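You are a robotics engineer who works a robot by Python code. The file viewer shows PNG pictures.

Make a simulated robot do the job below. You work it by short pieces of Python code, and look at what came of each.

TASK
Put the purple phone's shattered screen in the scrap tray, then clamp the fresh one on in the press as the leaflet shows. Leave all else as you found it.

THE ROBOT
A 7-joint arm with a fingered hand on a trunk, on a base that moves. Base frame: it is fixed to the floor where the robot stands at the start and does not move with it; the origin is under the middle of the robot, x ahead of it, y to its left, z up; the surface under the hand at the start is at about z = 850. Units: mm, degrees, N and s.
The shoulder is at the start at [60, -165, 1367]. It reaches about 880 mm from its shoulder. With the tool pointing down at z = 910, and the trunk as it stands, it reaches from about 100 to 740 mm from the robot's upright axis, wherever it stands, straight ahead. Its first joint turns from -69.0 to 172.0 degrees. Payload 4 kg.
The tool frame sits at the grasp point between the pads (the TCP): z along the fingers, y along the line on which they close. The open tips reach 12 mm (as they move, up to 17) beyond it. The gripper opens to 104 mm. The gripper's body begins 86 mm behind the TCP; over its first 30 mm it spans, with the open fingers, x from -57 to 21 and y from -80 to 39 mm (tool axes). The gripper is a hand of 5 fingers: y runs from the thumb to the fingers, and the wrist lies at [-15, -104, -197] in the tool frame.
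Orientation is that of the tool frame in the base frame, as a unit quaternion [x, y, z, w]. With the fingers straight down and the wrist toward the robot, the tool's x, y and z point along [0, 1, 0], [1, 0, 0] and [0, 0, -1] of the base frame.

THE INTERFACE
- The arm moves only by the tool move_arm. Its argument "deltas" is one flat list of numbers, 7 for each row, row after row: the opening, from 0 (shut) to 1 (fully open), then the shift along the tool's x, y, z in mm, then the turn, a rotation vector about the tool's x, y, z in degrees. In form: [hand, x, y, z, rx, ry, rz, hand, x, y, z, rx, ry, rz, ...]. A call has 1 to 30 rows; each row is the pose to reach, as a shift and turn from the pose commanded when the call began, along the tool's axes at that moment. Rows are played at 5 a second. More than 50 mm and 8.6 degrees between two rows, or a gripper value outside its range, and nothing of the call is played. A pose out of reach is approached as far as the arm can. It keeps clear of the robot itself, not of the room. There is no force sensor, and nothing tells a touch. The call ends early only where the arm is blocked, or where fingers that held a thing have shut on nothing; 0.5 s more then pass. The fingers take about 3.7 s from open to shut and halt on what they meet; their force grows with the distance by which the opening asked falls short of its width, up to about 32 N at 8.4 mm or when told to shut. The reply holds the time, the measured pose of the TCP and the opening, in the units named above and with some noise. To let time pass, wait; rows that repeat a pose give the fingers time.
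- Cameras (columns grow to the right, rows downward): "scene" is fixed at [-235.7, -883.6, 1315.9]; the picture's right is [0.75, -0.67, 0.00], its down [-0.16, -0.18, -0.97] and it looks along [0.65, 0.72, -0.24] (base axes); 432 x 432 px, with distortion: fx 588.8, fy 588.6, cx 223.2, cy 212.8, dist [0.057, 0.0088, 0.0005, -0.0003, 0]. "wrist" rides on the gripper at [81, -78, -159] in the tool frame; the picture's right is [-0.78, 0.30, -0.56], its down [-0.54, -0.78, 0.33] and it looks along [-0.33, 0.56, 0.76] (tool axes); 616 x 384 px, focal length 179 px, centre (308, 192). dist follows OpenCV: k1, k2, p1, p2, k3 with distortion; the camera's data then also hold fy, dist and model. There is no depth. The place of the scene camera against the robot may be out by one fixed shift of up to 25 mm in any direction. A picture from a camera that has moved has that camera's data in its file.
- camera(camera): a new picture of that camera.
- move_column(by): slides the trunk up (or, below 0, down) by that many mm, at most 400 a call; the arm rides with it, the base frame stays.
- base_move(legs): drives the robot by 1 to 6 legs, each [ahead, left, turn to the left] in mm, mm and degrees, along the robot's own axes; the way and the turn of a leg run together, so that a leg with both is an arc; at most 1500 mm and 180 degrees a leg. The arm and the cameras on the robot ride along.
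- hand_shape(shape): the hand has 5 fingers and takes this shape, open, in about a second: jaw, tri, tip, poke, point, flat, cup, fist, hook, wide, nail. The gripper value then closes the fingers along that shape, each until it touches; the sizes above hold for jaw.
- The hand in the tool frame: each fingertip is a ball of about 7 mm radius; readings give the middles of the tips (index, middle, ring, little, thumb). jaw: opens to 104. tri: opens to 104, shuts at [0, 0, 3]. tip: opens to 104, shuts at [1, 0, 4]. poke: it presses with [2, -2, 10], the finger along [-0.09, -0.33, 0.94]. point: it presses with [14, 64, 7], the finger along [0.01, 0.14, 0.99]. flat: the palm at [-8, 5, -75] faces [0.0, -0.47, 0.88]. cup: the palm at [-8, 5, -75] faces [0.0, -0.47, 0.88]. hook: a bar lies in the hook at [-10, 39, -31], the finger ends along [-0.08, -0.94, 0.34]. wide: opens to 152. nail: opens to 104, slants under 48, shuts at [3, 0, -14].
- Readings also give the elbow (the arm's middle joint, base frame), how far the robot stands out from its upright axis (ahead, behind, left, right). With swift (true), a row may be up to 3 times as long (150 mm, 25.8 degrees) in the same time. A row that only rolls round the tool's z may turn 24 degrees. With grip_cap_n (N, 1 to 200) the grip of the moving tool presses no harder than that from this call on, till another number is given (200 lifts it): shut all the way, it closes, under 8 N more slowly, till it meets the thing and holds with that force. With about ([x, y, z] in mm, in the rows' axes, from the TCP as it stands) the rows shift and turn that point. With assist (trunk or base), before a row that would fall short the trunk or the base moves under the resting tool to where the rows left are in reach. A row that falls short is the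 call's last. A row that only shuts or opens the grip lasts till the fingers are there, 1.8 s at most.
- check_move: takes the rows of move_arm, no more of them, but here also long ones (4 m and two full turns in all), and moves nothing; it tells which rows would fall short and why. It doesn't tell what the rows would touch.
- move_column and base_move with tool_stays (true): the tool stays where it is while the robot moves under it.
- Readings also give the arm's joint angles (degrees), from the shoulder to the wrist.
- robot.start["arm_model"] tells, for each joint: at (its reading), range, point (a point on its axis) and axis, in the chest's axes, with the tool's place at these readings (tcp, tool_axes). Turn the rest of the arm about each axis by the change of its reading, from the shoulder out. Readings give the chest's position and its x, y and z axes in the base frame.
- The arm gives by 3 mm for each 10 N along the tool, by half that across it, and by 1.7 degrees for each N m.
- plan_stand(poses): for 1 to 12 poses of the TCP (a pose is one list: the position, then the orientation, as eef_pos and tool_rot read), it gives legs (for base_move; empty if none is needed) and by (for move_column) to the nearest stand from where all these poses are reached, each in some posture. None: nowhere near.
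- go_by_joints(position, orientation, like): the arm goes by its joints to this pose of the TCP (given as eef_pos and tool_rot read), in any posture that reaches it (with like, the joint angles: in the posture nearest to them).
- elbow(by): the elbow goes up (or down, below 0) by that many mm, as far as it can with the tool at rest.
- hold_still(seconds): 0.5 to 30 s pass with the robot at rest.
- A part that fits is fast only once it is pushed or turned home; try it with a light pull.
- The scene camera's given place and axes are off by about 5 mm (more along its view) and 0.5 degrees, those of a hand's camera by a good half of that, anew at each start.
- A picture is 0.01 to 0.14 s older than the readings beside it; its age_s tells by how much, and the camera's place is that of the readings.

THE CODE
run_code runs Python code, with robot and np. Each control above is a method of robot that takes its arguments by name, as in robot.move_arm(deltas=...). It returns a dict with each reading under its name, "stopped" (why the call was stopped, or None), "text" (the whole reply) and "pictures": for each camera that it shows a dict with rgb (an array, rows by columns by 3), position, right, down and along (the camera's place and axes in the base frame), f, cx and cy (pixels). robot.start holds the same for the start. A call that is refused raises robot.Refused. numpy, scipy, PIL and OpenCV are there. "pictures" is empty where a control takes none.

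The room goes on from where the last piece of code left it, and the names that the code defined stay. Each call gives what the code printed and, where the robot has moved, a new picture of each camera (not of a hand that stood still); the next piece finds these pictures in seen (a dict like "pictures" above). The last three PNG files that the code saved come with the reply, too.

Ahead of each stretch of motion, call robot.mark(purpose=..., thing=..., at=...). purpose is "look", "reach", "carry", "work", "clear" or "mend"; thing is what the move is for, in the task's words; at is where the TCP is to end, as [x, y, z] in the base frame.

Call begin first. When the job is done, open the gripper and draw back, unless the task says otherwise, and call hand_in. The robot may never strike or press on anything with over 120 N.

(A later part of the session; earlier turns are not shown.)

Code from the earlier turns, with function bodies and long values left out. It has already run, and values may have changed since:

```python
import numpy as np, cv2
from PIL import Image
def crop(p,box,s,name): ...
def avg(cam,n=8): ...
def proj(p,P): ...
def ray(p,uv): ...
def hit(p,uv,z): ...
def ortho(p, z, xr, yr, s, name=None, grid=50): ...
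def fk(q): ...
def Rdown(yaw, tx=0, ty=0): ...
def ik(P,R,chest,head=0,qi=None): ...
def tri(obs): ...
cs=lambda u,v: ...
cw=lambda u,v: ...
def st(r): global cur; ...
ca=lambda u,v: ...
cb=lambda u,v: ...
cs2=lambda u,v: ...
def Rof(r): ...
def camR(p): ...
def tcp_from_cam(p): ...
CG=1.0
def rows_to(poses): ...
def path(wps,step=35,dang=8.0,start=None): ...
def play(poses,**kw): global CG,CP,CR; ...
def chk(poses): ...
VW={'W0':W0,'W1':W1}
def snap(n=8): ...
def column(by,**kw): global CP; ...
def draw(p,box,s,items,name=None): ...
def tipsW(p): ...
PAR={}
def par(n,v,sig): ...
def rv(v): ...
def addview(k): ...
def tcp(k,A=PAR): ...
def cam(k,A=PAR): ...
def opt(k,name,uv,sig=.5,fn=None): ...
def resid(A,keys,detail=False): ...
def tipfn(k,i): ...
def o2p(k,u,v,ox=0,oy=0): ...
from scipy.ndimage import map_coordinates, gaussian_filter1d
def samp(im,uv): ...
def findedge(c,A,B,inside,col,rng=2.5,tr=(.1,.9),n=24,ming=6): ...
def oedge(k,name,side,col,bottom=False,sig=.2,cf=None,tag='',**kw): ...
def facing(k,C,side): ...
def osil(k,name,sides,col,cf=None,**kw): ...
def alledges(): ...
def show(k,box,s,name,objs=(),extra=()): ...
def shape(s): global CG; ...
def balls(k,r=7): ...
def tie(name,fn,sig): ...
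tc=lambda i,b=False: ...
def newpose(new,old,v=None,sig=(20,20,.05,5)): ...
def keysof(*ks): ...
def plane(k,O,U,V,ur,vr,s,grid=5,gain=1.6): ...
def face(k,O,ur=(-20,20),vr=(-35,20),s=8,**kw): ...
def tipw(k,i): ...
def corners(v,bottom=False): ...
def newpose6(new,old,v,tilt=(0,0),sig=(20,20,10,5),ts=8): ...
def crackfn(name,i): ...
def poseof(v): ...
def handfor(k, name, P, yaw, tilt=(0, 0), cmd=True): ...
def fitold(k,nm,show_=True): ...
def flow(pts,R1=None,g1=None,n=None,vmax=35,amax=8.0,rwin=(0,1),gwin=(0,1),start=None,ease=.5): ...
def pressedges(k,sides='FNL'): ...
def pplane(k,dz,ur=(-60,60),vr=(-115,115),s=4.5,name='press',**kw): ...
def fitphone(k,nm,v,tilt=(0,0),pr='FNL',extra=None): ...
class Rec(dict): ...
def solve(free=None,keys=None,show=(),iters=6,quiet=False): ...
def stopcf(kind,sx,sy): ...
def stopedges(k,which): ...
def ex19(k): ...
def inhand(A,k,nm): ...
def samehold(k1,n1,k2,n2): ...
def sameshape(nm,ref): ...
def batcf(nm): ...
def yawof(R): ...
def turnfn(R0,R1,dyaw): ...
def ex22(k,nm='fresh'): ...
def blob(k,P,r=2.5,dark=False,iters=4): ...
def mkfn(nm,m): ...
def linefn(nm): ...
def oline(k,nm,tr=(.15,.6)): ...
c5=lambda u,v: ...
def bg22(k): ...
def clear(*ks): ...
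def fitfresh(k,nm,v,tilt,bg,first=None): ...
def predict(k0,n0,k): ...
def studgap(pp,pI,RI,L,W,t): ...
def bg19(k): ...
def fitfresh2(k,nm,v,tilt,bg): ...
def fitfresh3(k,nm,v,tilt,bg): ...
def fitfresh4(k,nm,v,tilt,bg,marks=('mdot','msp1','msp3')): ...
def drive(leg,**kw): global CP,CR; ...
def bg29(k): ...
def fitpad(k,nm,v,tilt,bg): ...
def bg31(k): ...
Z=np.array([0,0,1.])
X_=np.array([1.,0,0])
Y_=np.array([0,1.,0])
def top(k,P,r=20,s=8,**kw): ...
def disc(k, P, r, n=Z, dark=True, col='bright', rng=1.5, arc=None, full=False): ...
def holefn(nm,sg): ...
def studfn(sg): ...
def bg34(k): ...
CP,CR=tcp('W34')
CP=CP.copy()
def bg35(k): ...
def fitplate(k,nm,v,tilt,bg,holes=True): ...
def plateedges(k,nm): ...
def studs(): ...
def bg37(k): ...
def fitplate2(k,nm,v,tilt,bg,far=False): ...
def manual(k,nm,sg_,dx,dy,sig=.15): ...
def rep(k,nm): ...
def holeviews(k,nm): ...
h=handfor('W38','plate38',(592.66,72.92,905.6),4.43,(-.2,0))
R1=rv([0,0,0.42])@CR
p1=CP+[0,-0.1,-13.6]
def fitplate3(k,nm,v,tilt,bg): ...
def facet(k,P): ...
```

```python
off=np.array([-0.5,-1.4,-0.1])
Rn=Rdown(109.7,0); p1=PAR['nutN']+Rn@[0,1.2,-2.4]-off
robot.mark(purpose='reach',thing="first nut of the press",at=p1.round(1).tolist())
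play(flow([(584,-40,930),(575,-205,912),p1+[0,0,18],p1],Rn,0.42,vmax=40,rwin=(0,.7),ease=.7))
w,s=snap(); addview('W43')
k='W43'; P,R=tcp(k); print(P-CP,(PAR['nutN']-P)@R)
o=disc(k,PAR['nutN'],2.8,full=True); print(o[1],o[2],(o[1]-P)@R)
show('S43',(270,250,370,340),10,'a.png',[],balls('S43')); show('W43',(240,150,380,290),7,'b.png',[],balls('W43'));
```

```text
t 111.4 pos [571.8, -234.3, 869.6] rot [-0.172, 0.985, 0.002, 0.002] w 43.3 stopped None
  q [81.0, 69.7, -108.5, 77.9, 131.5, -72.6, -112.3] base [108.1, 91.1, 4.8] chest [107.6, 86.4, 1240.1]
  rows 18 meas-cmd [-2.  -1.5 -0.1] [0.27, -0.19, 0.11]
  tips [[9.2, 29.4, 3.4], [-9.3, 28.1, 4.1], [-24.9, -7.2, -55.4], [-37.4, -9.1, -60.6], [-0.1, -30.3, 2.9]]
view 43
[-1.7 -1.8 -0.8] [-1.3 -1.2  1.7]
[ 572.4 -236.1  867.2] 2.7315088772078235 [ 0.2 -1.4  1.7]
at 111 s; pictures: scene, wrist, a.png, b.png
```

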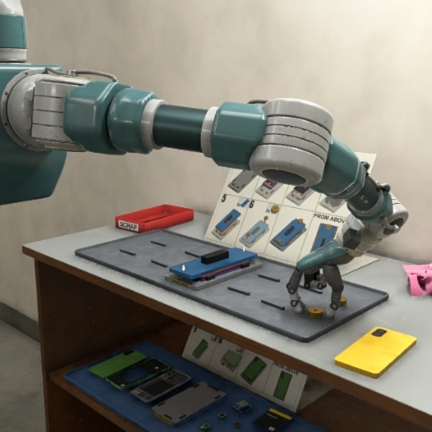

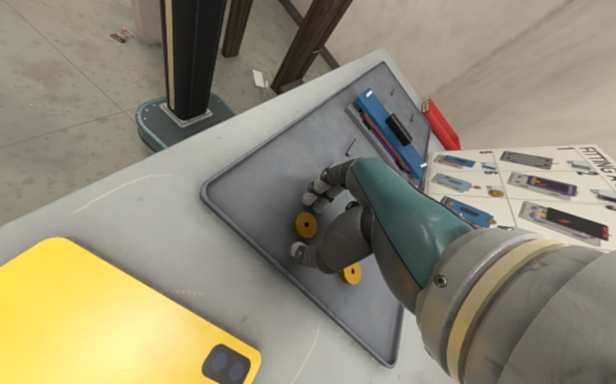

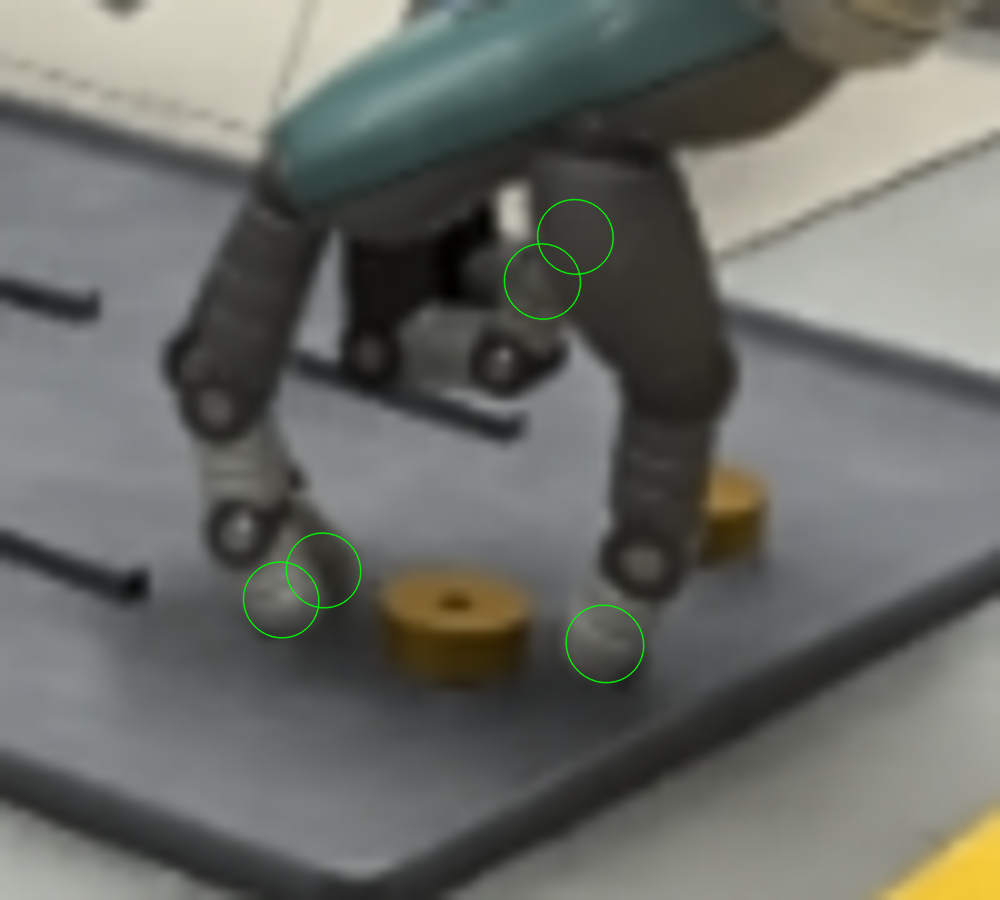

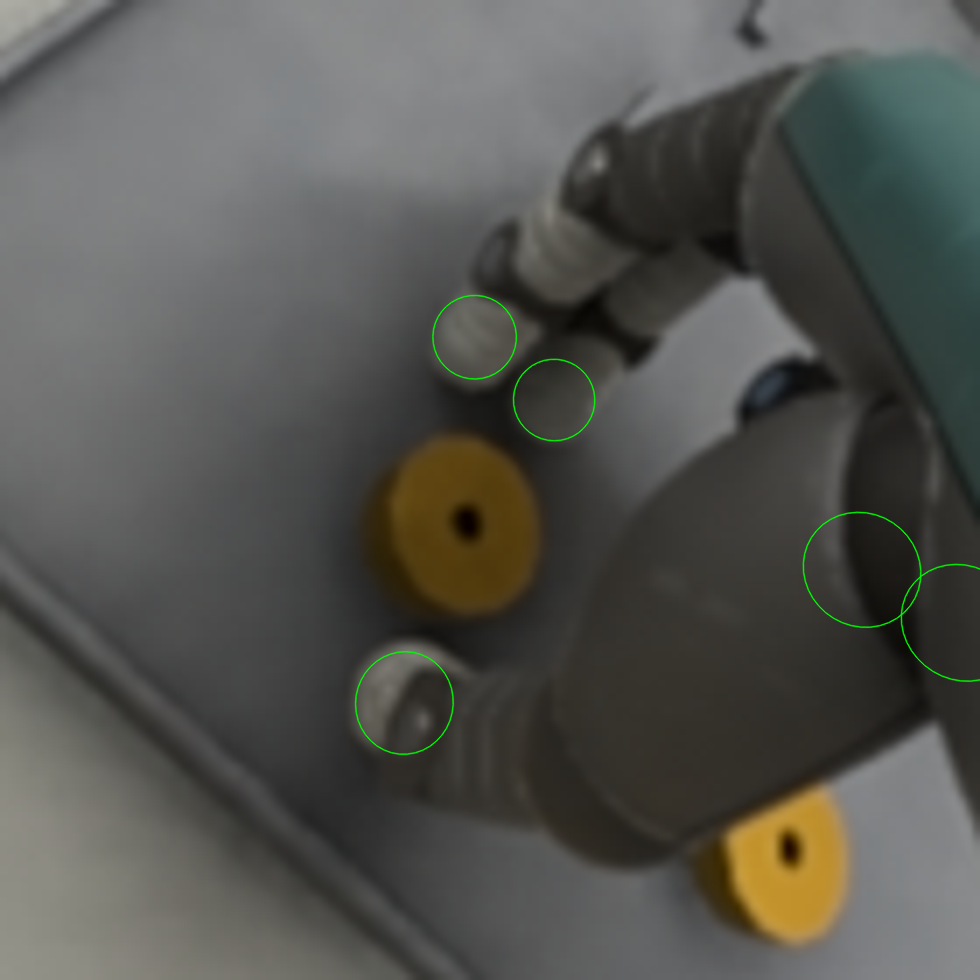

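```python
p1=CP+[0.3,0.1,0]
play([(p1,Rn,0.30),(p1,Rn,0.0),(p1,Rn,0.0),(p1,Rn,0.0)],grip_cap_n=10)
if not cur['stopped'] and cur['grip_width']>18:
    robot.mark(purpose='carry',thing="first nut of the press",at=[496,66,909])
    play(path([(p1+[0,0,4],Rn,0,4),(p1+[0,0,22],Rn,0,9)]))
w,s=snap(); addview('W44')
show('S44',(270,240,370,330),10,'a.png'); show('W44',(240,150,380,290),7,'b.png',[],balls('W44'));
```

```text
t 113.8 pos [572.3, -234.5, 869.3] rot [-0.172, 0.985, 0.002, 0.002] w 21.1 stopped None
  q [81.0, 69.6, -108.4, 77.7, 131.5, -72.6, -112.3] base [108.1, 91.1, 4.8] chest [107.5, 86.4, 1240.2]
  rows 4 meas-cmd [-1.8 -1.8 -0.4] [0.27, -0.19, 0.11]
  tips [[8.5, 15.8, 3.9], [-9.5, 16.2, 3.6], [-25.5, -6.9, -62.9], [-36.6, -7.8, -67.7], [0.5, -18.9, 1.1]]
t 114.9 pos [573.7, -233.0, 891.4] rot [-0.171, 0.985, 0.002, 0.002] w 20.6 stopped None
  q [83.2, 71.1, -107.1, 79.9, 130.3, -74.8, -109.6] base [108.1, 91.1, 4.8] chest [107.4, 86.5, 1240.1]
  rows 3 meas-cmd [-0.4 -0.3 -0.3] [0.27, -0.19, -0.0]
  tips [[8.5, 15.8, 3.9], [-9.5, 16.2, 3.6], [-25.1, -3.8, -66.1], [-37.6, -5.8, -69.9], [0.6, -18.7, 3.4]]
view 44
at 115 s; pictures: scene, wrist, a.png, b.png
```

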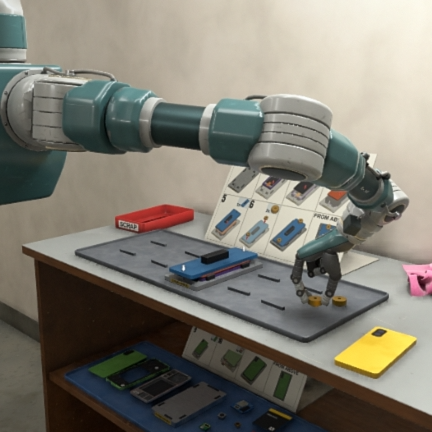

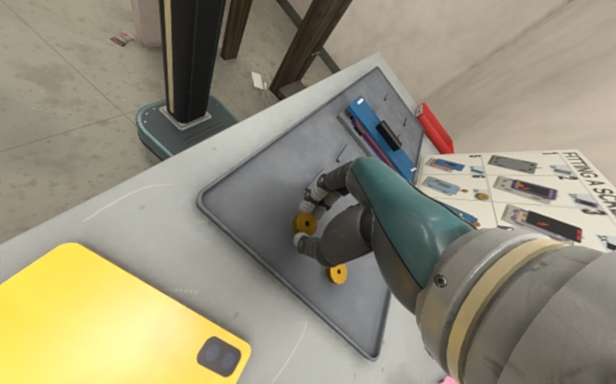

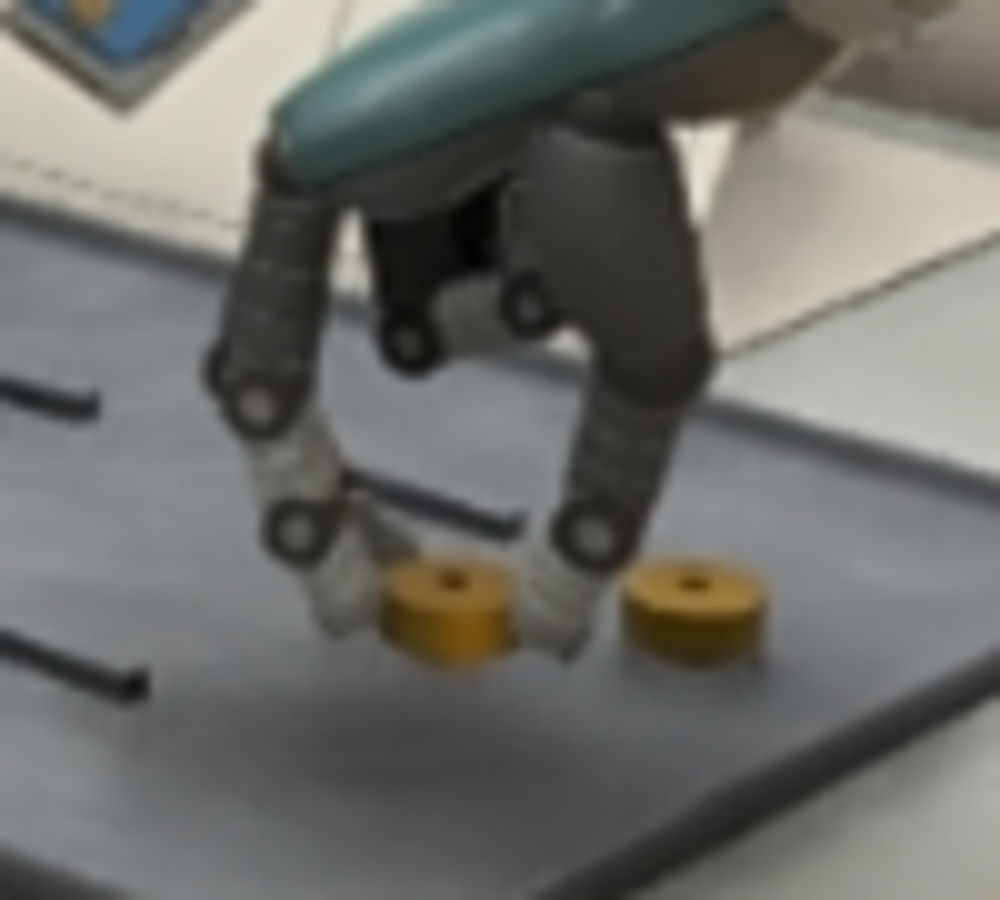

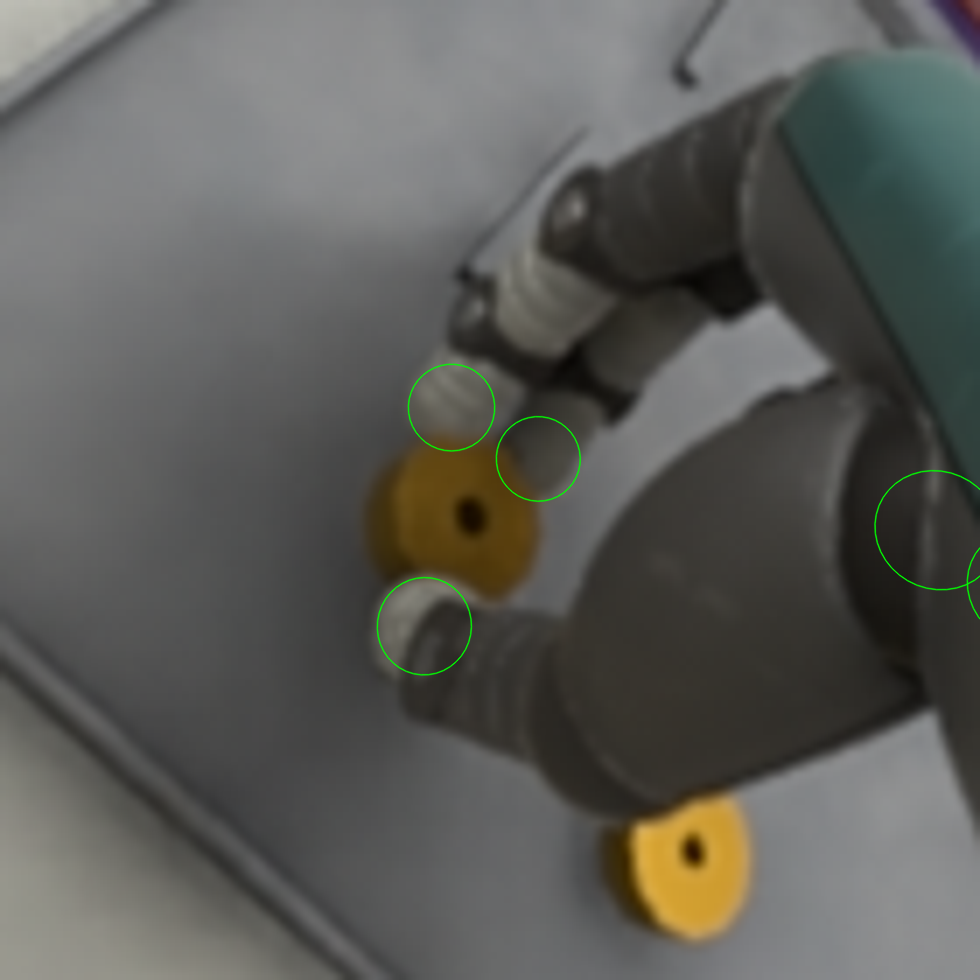

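```python
def fitnut(k,nm,P0,bg,scene=True,dark=True):
    sk='S'+k[1:]; clear(k,sk); par(nm,P0,[10,10,3])
    for it in range(3):
        bg(k); c=cam(k); uv=blob(k,PAR[nm],3.5,True); opt(k,nm,disc(k,hit(c,uv,PAR[nm][2]),2.75,rng=1.2),.12)
        if scene: opt(sk,nm,blob(sk,PAR[nm],1.6,True,3),.2)
        solve(['v'+k,nm],keysof(k,sk),show='all' if it==2 else ())
    P,R=tcp(k); print('act-cmd',P-VW[k]['CP'],'in hand',((PAR[nm]-P)@R).round(2).tolist())
def bg44(k):
    opt(k,'nutF',disc(k,hit(cam(k),blob(k,PAR['nutF'],3.5,True),PAR['nutF'][2]),2.7),.15)
for n in('nutN','nutF'): print(n,(blob('S42',PAR[n],1.6,True,3)-proj(cam('S42'),PAR[n][None])[0]).round(2).tolist())
P,R=tcp('W44'); fitnut('W44','nut44',P+R@[0,-1,2],bg44)
P,R=tcp('W44'); nI=(PAR['nut44']-P)@R
Rs=Rdown(130,0); off=np.array([-0.5,-1.1,-0.2]); p1=PAR['stipN']+[0,0,13.5]-Rs@nI-off
pp=flow([(560,-190,915),(510,10,925),p1+[0,-3,8],p1],Rs,vmax=36,rwin=(0,.8),ease=.7); print(len(pp)); chk(pp)
play(pp)
w,s=snap(); addview('W45')
show('S45',(140,215,240,305),10,'a.png',[],studs()); show('W45',(200,130,440,384),4,'b.png',['press','plate42'],studs());
```

```text
nutN [0.01, -0.08]
nutF [-0.04, -0.36]
rms 0.15 n 6 bad []
vW44 [0.15, -0.01, 0.13, -0.0, -0.01, -0.01] +- [0.27, 0.26, 0.35, 0.08, 0.08, 0.08]
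nut44 [573.45, -233.94, 891.0] +- [0.34, 0.42, 0.51]
act-cmd [-0.5 -0.6  0.2] in hand [0.33, -0.57, 0.89]
20
every row is in reach
fingertips at the last pose, as now bent (base frame): [[479.0, 72.0, 907.0], [493.0, 84.0, 907.0], [518.0, 78.0, 976.0], [528.0, 85.0, 981.0], [508.0, 51.0, 908.0]]
t 119.2 pos [496.0, 66.7, 911.6] rot [-0.342, 0.94, 0.001, -0.001] w 20.6 stopped None
  q [88.4, 45.6, -110.0, 108.6, 120.4, -57.0, -78.5] base [108.1, 91.1, 4.8] chest [108.0, 89.8, 1232.5]
  rows 20 meas-cmd [-0.5 -0.5  0.4] [0.07, 0.15, -0.01]
  tips [[8.5, 15.8, 3.9], [-9.5, 16.2, 3.6], [-25.1, -3.8, -66.1], [-37.6, -5.8, -69.9], [0.6, -18.7, 3.4]]
view 45
at 119 s; pictures: scene, wrist, a.png, b.png
```

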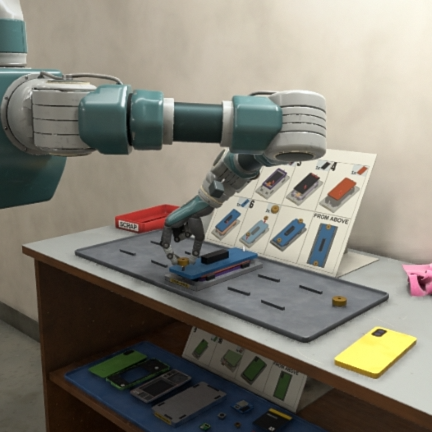

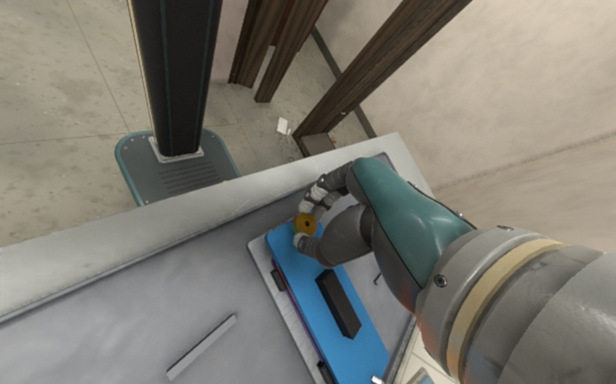

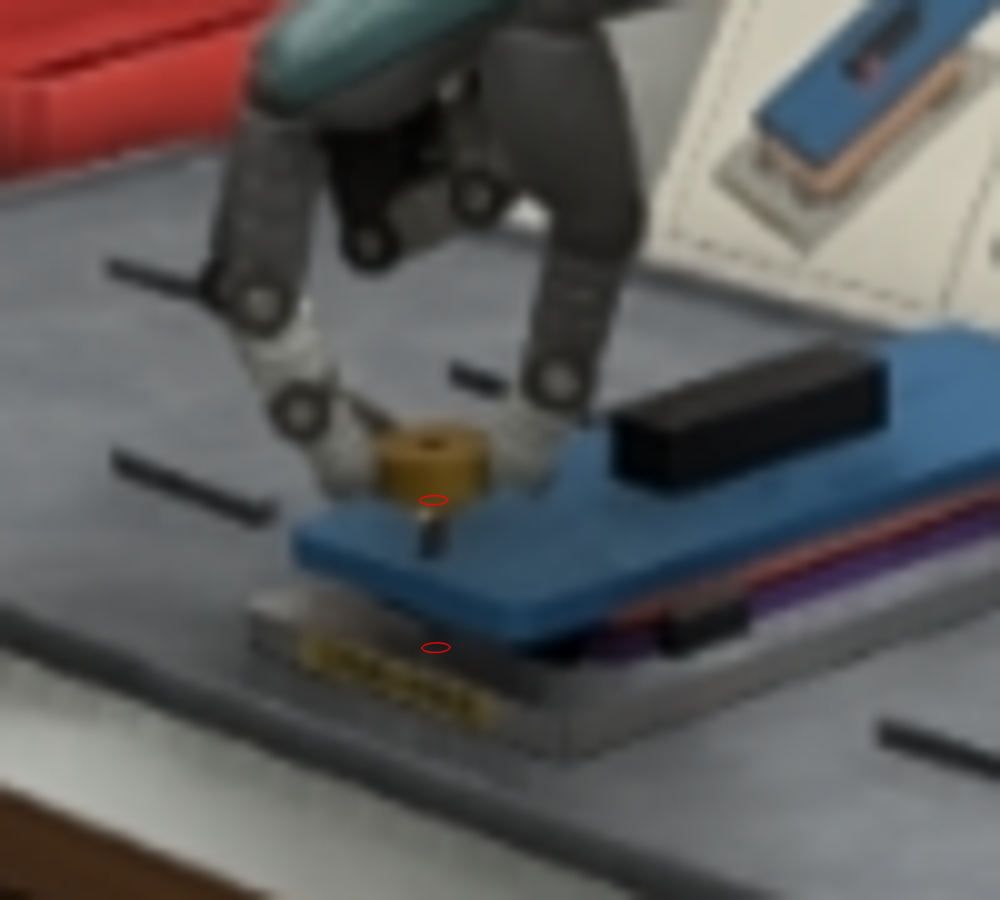

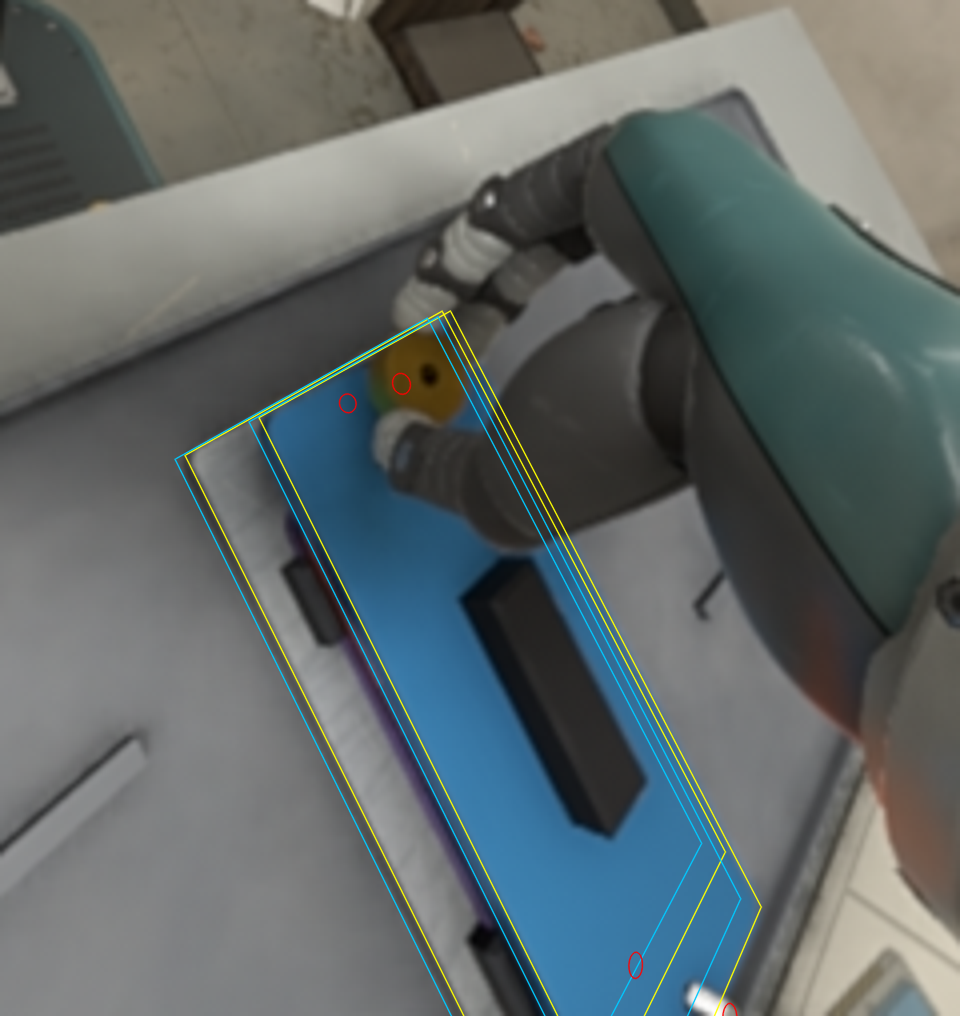

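```python
par('handle',[68.3,18.4,17],[2,2,2])
def hcf(nm):
    def cf(A,bt):
        P,R=poseof(A[nm]); L,W,H=A['handle']; return corners([*(P+R[:,2]*H),A[nm][3],L,W,H,*A[nm][7:]],bt)
    return cf
tie('level42',lambda A:A['plate42'][7:9],.1); sameshape('plate42','plate')
def bg45(k):
    oedge(k,'press','R','bright',sig=.15,n=40,tr=(.05,.95),rng=1.8); oedge(k,'press','N','bright',tr=(.07,.2),n=10,rng=2); stopedges(k,[('s',-1,-1,'R'),('s',1,-1,'R')])
    osil(k,'handle','FRNL','dark',cf=hcf('plate42'),rng=1.8,tr=(.2,.8),n=12); oedge(k,'plate42','N','blue',sig=.35,tr=(.15,.5)); osil(k,'plate42','L','blue',sig=.3,tr=(.55,.93)); osil(k,'plate42','F','blue',sig=.3,tr=(.12,.35))
for it in range(2):
    for k,nm in(('W29','plate'),('W30','plate'),('W34','plate'),('W0','plate'),('S33','plate'),('W42','plate42'),('S42','plate42')): osil(k,'handle','FRNL','dark',cf=hcf(nm),rng=1.8,tr=(.2,.8),n=12)
    P,R=tcp('W45'); fitnut('W45','nut45',P+R@nI,bg45)
    tie('nuthold',lambda A:(lambda a,b:(A['nut44']-a[0])@a[1]-(A['nut45']-b[0])@b[1])(tcp('W44',A),tcp('W45',A)),.15)
    solve(show=['wm','press','plate42','handle','stipN','stipF','nut45','vW45'] if it else ())
print((PAR['nut45']-PAR['stipN']).round(2).tolist(),tcp('W45')[0]-CP); P,R=tcp('W45'); print((PAR['nut45']-P)@R)
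Image.fromarray(np.hstack([face(k,PAR['stipN'],ur=(-18,18),vr=(-22,18),s=12,grid=2,gain=1.3) for k in('S42','S45')]+[top('W45',PAR['nut45'],s=12,grid=2)])).save('a.png')
```

```text
rms 1.49 n 26 bad [(('W45', 'handleRb'), [-4.2, -3.5])]
vW45 [-0.38, -0.59, 0.28, -0.04, 0.03, 0.03] +- [0.12, 0.15, 0.23, 0.08, 0.07, 0.06]
nut45 [496.12, 66.2, 909.19] +- [0.18, 0.42, 0.51]
act-cmd [-0.5 -1.4  0.4] in hand [-0.36, 0.22, 2.39]
rms 0.51 n 26 bad []
vW45 [-0.38, -0.65, 0.02, -0.01, 0.01, -0.01] +- [0.12, 0.14, 0.22, 0.08, 0.07, 0.05]
nut45 [496.04, 65.92, 909.41] +- [0.18, 0.42, 0.51]
act-cmd [-0.5 -1.5  0.1] in hand [-0.16, 0.11, 1.91]
rms 0.64 n 1482 bad [(('S0', 'oldNb'), [-4.5, -0.4]), (('S16', 'phone17Nb'), [2.3, 3.0]), (('W19', 'phone19Rb'), [3.1, -1.3]), (('S31', 'pad31R'), [-3.1, -2.7]), (('S40', 'plate40hole-1'), [5.6, 1.5]), (('S33', 'handleF'), [-3.2, -0.8])]
wm [1.85, -1.83, -0.23, -0.35, -0.25, 0.4] +- [0.23, 0.29, 0.43, 0.05, 0.06, 0.04]
press [592.53, 72.93, 863.29, 4.38, 215.62, 103.89, 10.0] +- [0.14, 0.16, 0.31, 0.04, 0.17, 0.13, 2.0]
plate42 [592.15, 72.83, 883.97, 3.99, 214.21, 76.2, 7.11, 0.0, -0.09] +- [0.21, 0.23, 0.35, 0.13, 0.21, 0.19, 0.28, 0.09, 0.08]
handle [69.37, 19.6, 16.45] +- [0.16, 0.11, 0.18]
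stipN [495.99, 65.53, 896.53] +- [0.15, 0.18, 0.43]
stipF [689.1, 80.33, 896.53] +- [0.16, 0.18, 0.43]
nut45 [496.03, 65.61, 909.82] +- [0.23, 0.4, 0.52]
vW45 [-0.38, -0.63, -0.04, -0.01, -0.0, -0.01] +- [0.19, 0.2, 0.26, 0.08, 0.07, 0.06]
[0.04, 0.08, 13.29] [-0.5 -1.4  0.1]
[ 0.1 -0.1  1.4]
at 119 s; pictures: a.png
```

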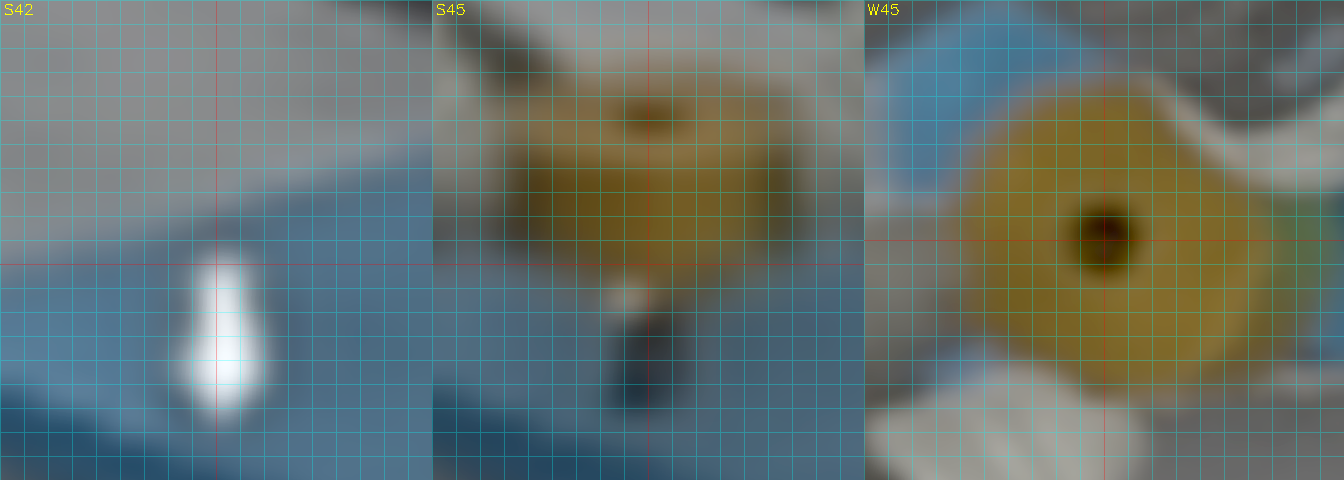

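```python
p0=CP.copy()
play(path([(p0-[0,0,5.6],Rs,0,1.4)]))
w,s=snap(); addview('W46')
P,R=tcp('W46'); fitnut('W46','nut46',P+R@[0,0,1.4],bg45); print((PAR['nut46']-PAR['stipN']).round(2).tolist())
def nutviews(k,n,P): Image.fromarray(np.hstack([face('S'+k[1:],PAR[n],ur=(-30,30),vr=(-22,22),s=11,grid=2,gain=1.3),top(k,P,r=22,s=11,grid=2)])).save('a.png')
nutviews('W46','stipN',PAR['nut46'])
print(cur['text'])
```

```text
t 120.3 pos [496.9, 65.8, 905.9] rot [-0.343, 0.939, 0.001, -0.002] w 20.2 stopped None
  q [87.6, 45.4, -110.0, 108.1, 120.1, -56.8, -78.9] base [108.1, 91.1, 4.8] chest [107.9, 89.9, 1232.5]
  rows 4 meas-cmd [ 0.4 -1.4  0.3] [0.03, 0.25, 0.13]
  tips [[8.5, 15.8, 3.9], [-9.5, 16.2, 3.6], [-25.1, -3.8, -66.1], [-37.6, -5.8, -69.9], [0.6, -18.7, 3.4]]
view 46
rms 0.68 n 26 bad []
vW46 [0.04, -0.09, 0.19, 0.0, -0.0, -0.0] +- [0.11, 0.14, 0.22, 0.08, 0.07, 0.05]
nut46 [494.41, 64.73, 905.36] +- [0.18, 0.44, 0.53]
act-cmd [-0.2 -1.7  0. ] in hand [1.92, 0.63, 0.26]
[-1.58, -0.8, 8.84]
time: 120.3
eef_pos: [496.9, 65.8, 905.9]
tool_rot: [-0.343, 0.939, 0.001, -0.002]
grip_width: 20.2
shape: tri
fingertips: [[8.5, 15.8, 3.9], [-9.5, 16.2, 3.6], [-25.1, -3.8, -66.1], [-37.6, -5.8, -69.9], [0.6, -18.7, 3.4]]
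joint angles: [87.6, 45.4, -110.0, 108.1, 120.1, -56.8, -78.9]
elbow: [446.9, -273.7, 1215.8]
joints allow a turn about the tool's z of: [40.0, -140.0]
trunk travel left (down, up): [-728.0, 182.0]
robot x, y, heading: [108.1, 91.1, 4.8]
stands out: [523.0, 240.0, 240.0, 471.0]
chest position: [107.9, 89.9, 1232.5]
chest axes: [[0.9967, 0.0816, -0.0024], [-0.0816, 0.9967, 0.0024], [0.0026, -0.0022, 1.0]]
at 120 s; pictures: scene, wrist, a.png
```

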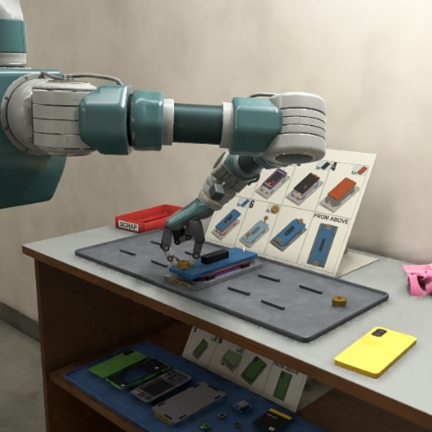

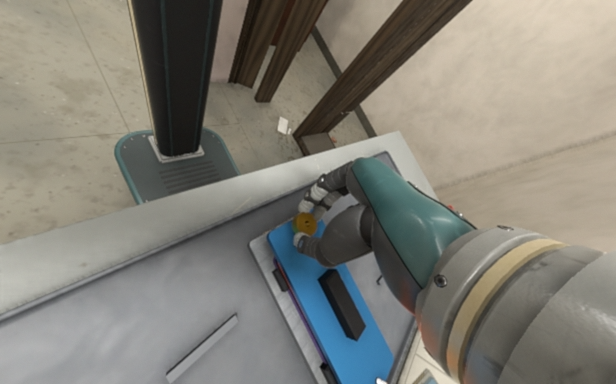

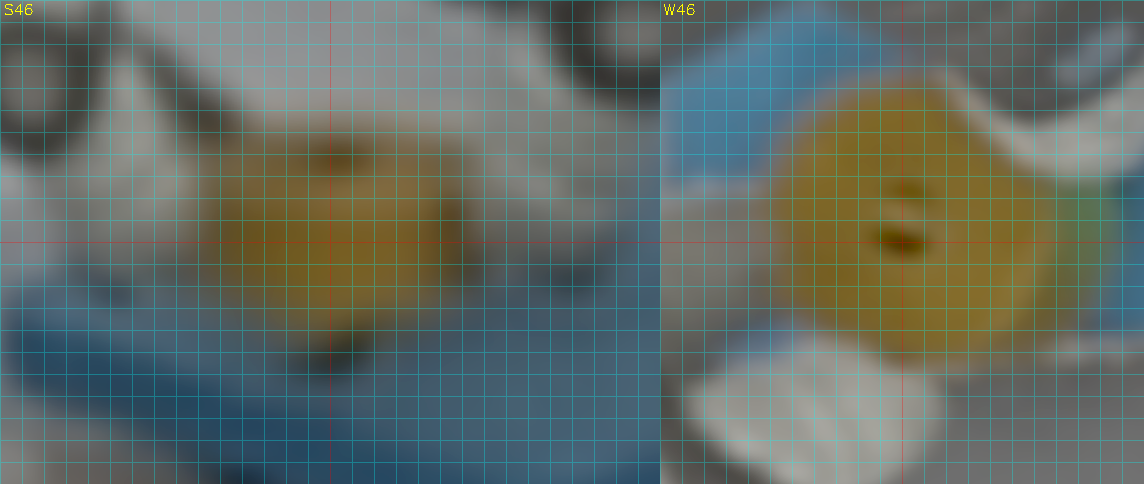

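```python
def ring(P,r,n=Z):
    u=np.cross(Y_,n); u/=np.linalg.norm(u); v=np.cross(n,u); t=np.linspace(0,2*np.pi,48); return P+r*(np.outer(np.cos(t),u)+np.outer(np.sin(t),v))
def nutov(k,P,n=Z,s=None,half=None,ov=True):
    half=half or (22 if k[0]=='W' else 11); s=s or 180/half
    u,v=np.round(proj(cam(k),(P-5*n)[None])[0]).astype(int); c=dict(cam(k)); c['rgb']=(255*(c['rgb']/255.)**(1/1.5)).astype(np.uint8)
    return draw(c,(u-half,v-half,u+half,v+half),s,[('poly',ring(P,14,n),(255,0,0)),('poly',ring(P-10*n,14,n),(0,255,255)),('poly',ring(P,2.8,n),(255,0,0))] if ov else [])
P46=tcp('W46')[0]+tcp('W46')[1]@[0.1,-0.1,1.4]
L_=[('43',PAR['nutN']),('44',PAR['nut44']),('45',PAR['nut45']),('46',P46)]
Image.fromarray(np.vstack([np.hstack([nutov(c+n,P) for n,P in L_]) for c in 'WS'])).save('a.png')
Image.fromarray(np.vstack([np.hstack([nutov(c+n,P,ov=False) for n,P in L_]) for c in 'WS'])).save('b.png')
```

```text
at 120 s; pictures: a.png, b.png
```

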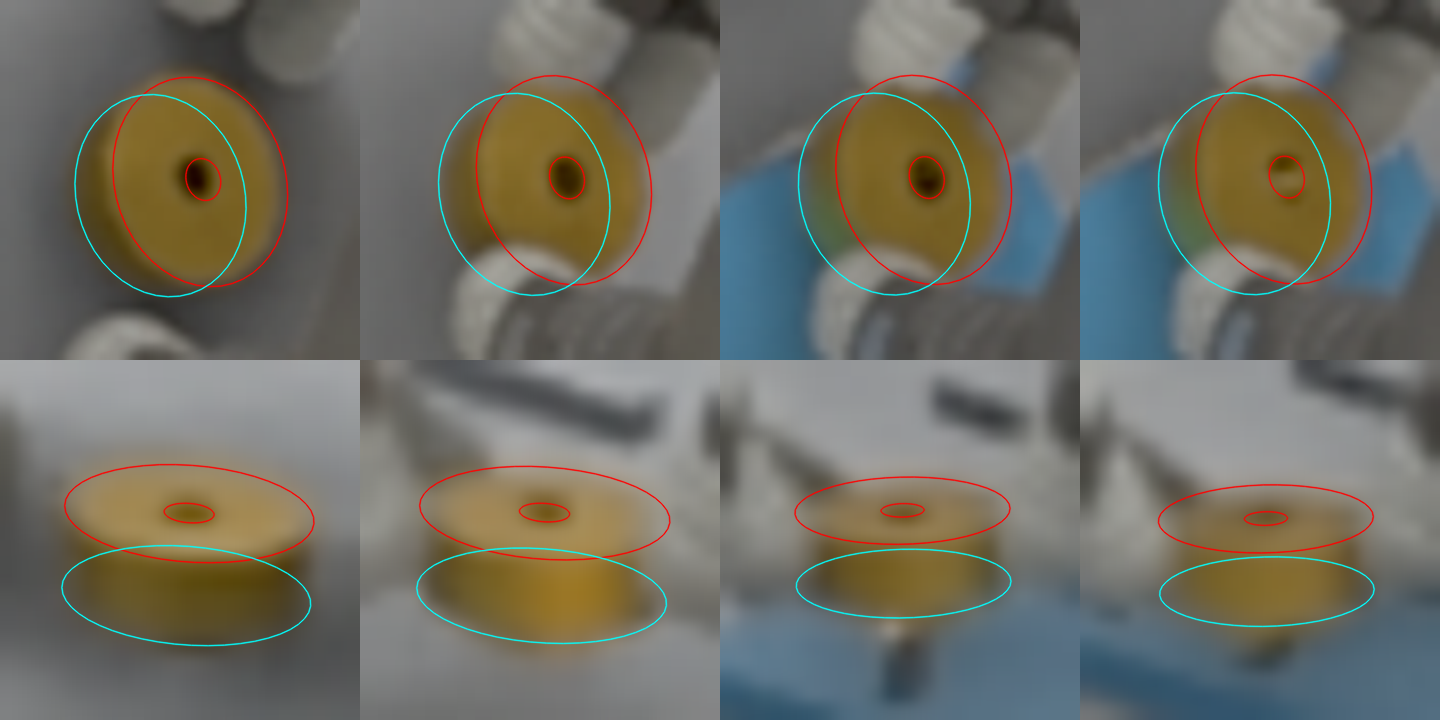

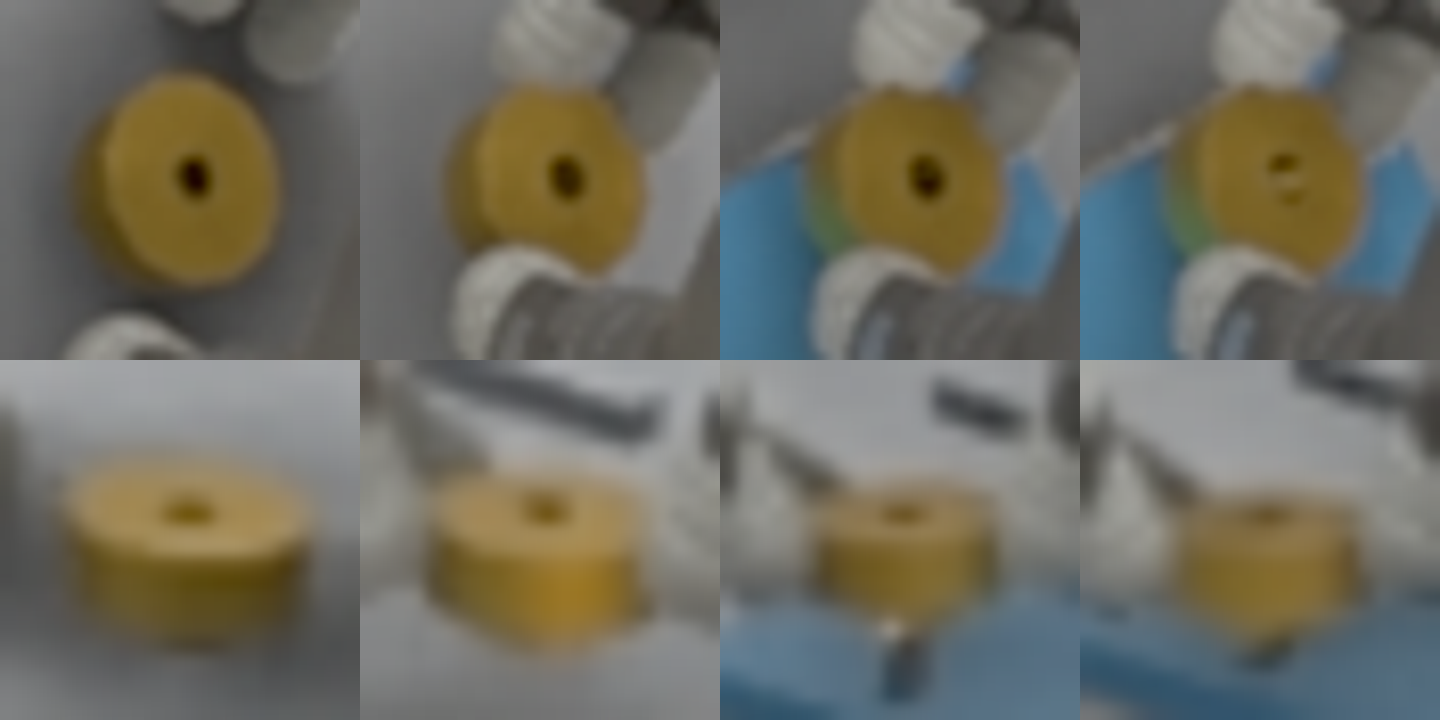

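```python
play(path([(CP+[0.1,0.3,-2.2],Rs,0,1.1)]))
w,s=snap(); addview('W47')
def fitview(k,bg):
    clear(k,'S'+k[1:])
    for it in range(2): bg(k); solve(['v'+k],keysof(k),show='all' if it else ())
    print('tcp',tcp(k)[0].round(2).tolist(),'act-cmd',(tcp(k)[0]-VW[k]['CP']).round(2).tolist())
fitview('W46',bg45); fitview('W47',bg45)
def nutpred(k,l=(0.1,-0.1,1.4)): return tcp(k)[0]+tcp(k)[1]@l
def cmp(L_):
    Image.fromarray(np.vstack([np.hstack([nutov(c+n,P) for n,P in L_]) for c in 'WS'])).save('a.png')
    Image.fromarray(np.vstack([np.hstack([nutov(c+n,P,ov=False) for n,P in L_]) for c in 'WS'])).save('b.png')
cmp([(n,nutpred('W'+n)) for n in('45','46','47')])
```

```text
t 121.2 pos [496.3, 65.8, 903.9] rot [-0.343, 0.939, 0.001, -0.002] w 20.1 stopped None
  q [87.4, 45.3, -110.0, 108.0, 120.0, -56.7, -79.0] base [108.1, 91.1, 4.8] chest [107.6, 89.8, 1232.6]
  rows 3 meas-cmd [-0.3 -1.7  0.5] [0.03, 0.25, 0.13]
  tips [[8.5, 15.8, 3.9], [-9.5, 16.2, 3.6], [-25.1, -3.8, -66.1], [-37.6, -5.8, -69.9], [0.6, -18.7, 3.4]]
view 47
rms 0.33 n 22 bad []
vW46 [0.0, -0.08, 0.27, -0.01, 0.01, -0.02] +- [0.11, 0.14, 0.22, 0.08, 0.07, 0.05]
tcp [496.25, 65.49, 905.69] act-cmd [-0.26, -1.7, 0.12]
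rms 0.45 n 22 bad []
vW47 [0.01, 0.42, 0.28, -0.0, 0.02, -0.02] +- [0.11, 0.14, 0.22, 0.08, 0.07, 0.05]
tcp [495.88, 65.59, 903.93] act-cmd [-0.73, -1.91, 0.55]
at 121 s; pictures: scene, wrist, a.png, b.png
```

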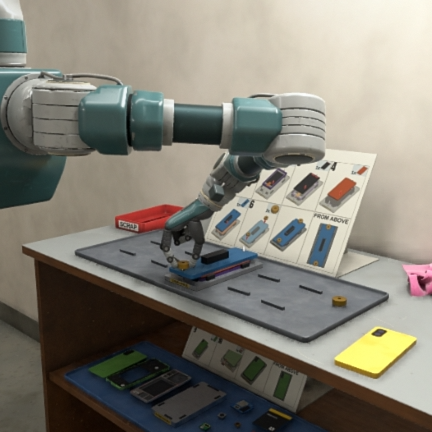

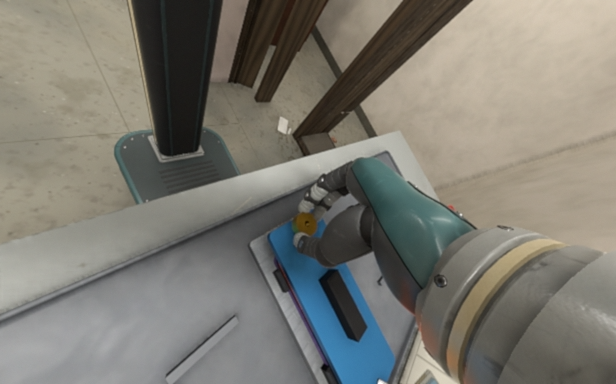

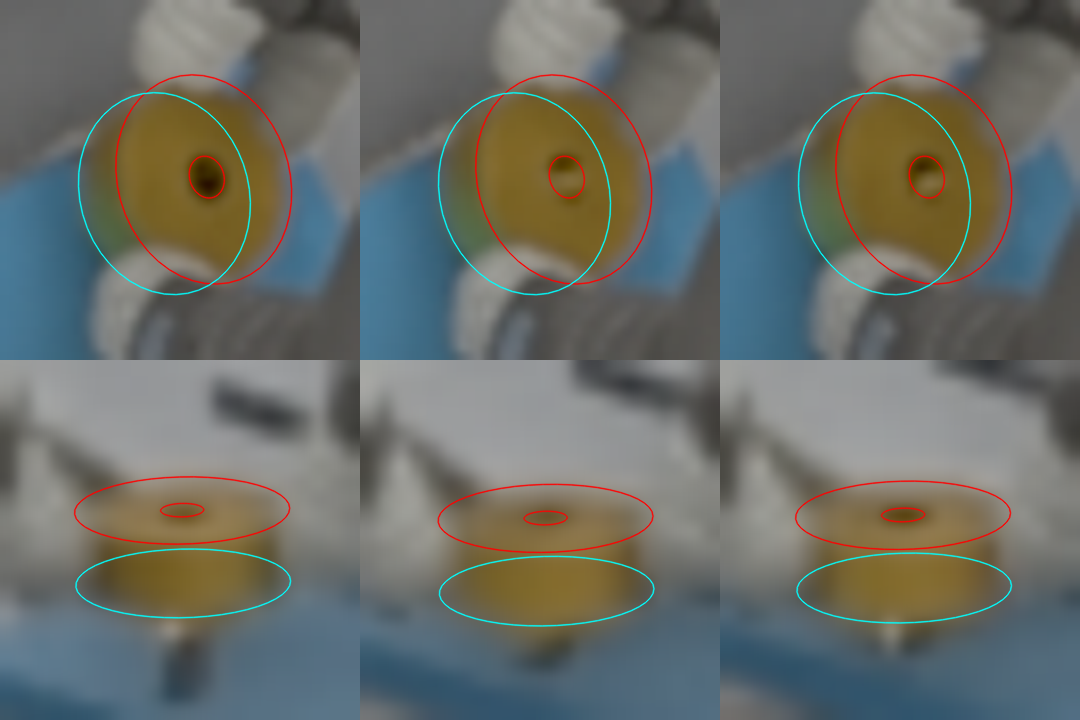

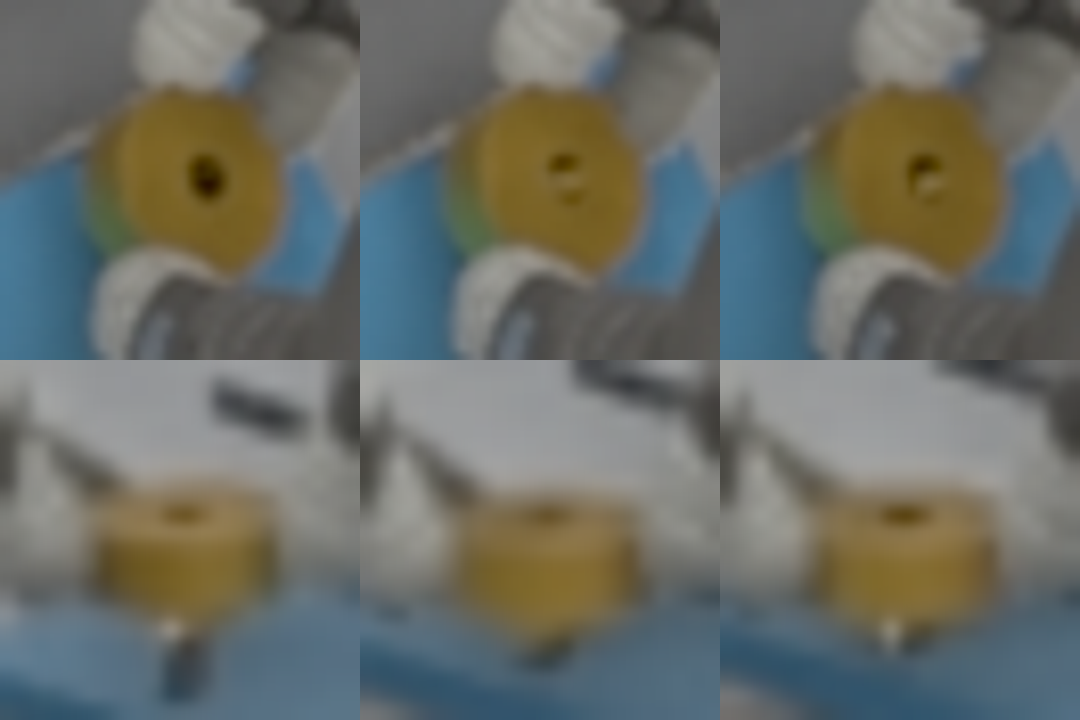

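```python
def spin(ang,dz=0,g=None,step=20,start=None,dxy=(0,0)):
    P0,R0,g0=start or (CP,CR,CG); n=int(np.ceil(abs(ang)/step-1e-6)); g=g0 if g is None else g
    return [(P0+np.array([dxy[0],dxy[1],dz])*i/n,R0@rv([0,0,ang*i/n]),g) for i in range(1,n+1)]
print([l for l in cur['text'].split('\n') if 'allow' in l])
for a in(100,160,180):
    try: chk(spin(a,-1.5))
    except Exception as e: print(e)
q=np.array(cur['joint angles'])
for P,R,g in spin(180,-1.5): q,e,el=ik(P,R,np.array(cur['chest position']),4.7,q); print(round(yawof(R)),q,round(e,1),el)
```

```text
["joints allow a turn about the tool's z of: [40.0, -140.0]"]
every row is in reach
fingertips at the last pose, as now bent (base frame): [[506.0, 82.0, 897.0], [515.0, 67.0, 897.0], [504.0, 42.0, 966.0], [509.0, 31.0, 971.0], [480.0, 57.0, 898.0]]
every row is in reach
fingertips at the last pose, as now bent (base frame): [[515.0, 66.0, 897.0], [506.0, 51.0, 897.0], [479.0, 47.0, 966.0], [472.0, 37.0, 971.0], [480.0, 76.0, 898.0]]
every row is in reach
fingertips at the last pose, as now bent (base frame): [[513.0, 60.0, 897.0], [500.0, 48.0, 897.0], [474.0, 54.0, 966.0], [464.0, 47.0, 971.0], [484.0, 81.0, 898.0]]
110 [  88.9   50.8 -113.2  114.   113.3  -43.6  -59.9] 0.0 [ 427.1 -296.9 1222.5]
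90 [  90.1   54.8 -116.2  121.1   94.1  -33.1  -28.4] 0.0 [ 410.3 -313.8 1226.4]
70 [  81.2   58.7 -107.7  127.9   62.9  -36.6   12. ] 0.0 [ 390.5 -328.8 1199.3]
50 [ 72.1  58.7 -99.9 133.5  40.1 -49.   44.6] 0.0 [ 383.7 -329.3 1172.1]
30 [ 66.3  54.7 -95.9 137.2  27.6 -66.5  68.9] 0.0 [ 393.5 -314.2 1147.3]
10 [ 62.5  47.8 -93.3 138.   23.1 -86.   88. ] 0.0 [ 412.5 -284.9 1121.1]
-10 [  59.    39.8  -90.   135.9   23.5 -104.2  104.4] 0.0 [ 429.3 -247.4 1093.4]
-30 [  65.2   32.4  -94.9  131.2   34.  -115.   127.9] 0.0 [ 460.7 -207.7 1107.8]
-50 [  76.6   25.5 -104.   124.9   53.7 -115.   155.1] 0.0 [ 493.5 -168.4 1156.6]
at 121 s; pictures: scene, wrist
```

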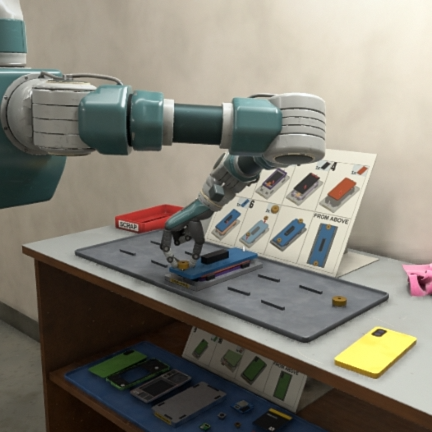

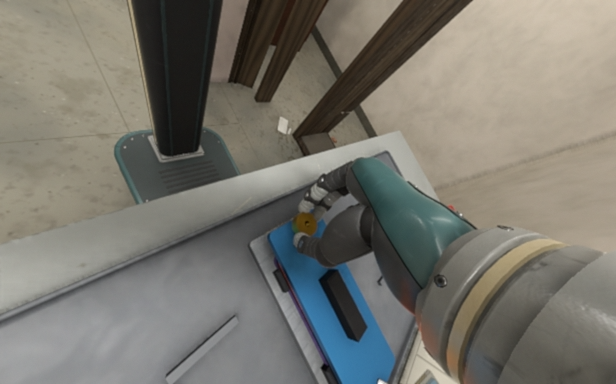

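```python
robot.mark(purpose='work',thing="first nut of the press",at=[496,65.5,897])
play(spin(150,-1.2,step=8.4))
w,s=snap(); addview('W48'); print([l for l in cur['text'].split('\n') if 'allow' in l])
show('S48',(140,215,240,305),10,'a.png',['press','plate42']); show('W48',(100,0,440,330),3,'b.png',['press','plate42'],studs());
```

```text
t 125.1 pos [496.5, 65.1, 902.4] rot [0.818, 0.575, 0.005, 0.002] w 20.3 stopped None
  q [64.0, 35.2, -95.0, 134.2, 28.2, -110.6, 118.1] base [108.1, 91.1, 4.8] chest [107.6, 89.4, 1232.1]
  rows 18 meas-cmd [-0.1 -2.4  0.2] [0.14, -0.6, 0.21]
  tips [[8.5, 15.8, 3.9], [-9.5, 16.2, 3.6], [-24.5, -4.5, -65.4], [-37.6, -4.9, -69.6], [0.6, -18.7, 3.4]]
view 48
["joints allow a turn about the tool's z of: [40.0, -100.0]"]
at 125 s; pictures: scene, wrist, a.png, b.png
```

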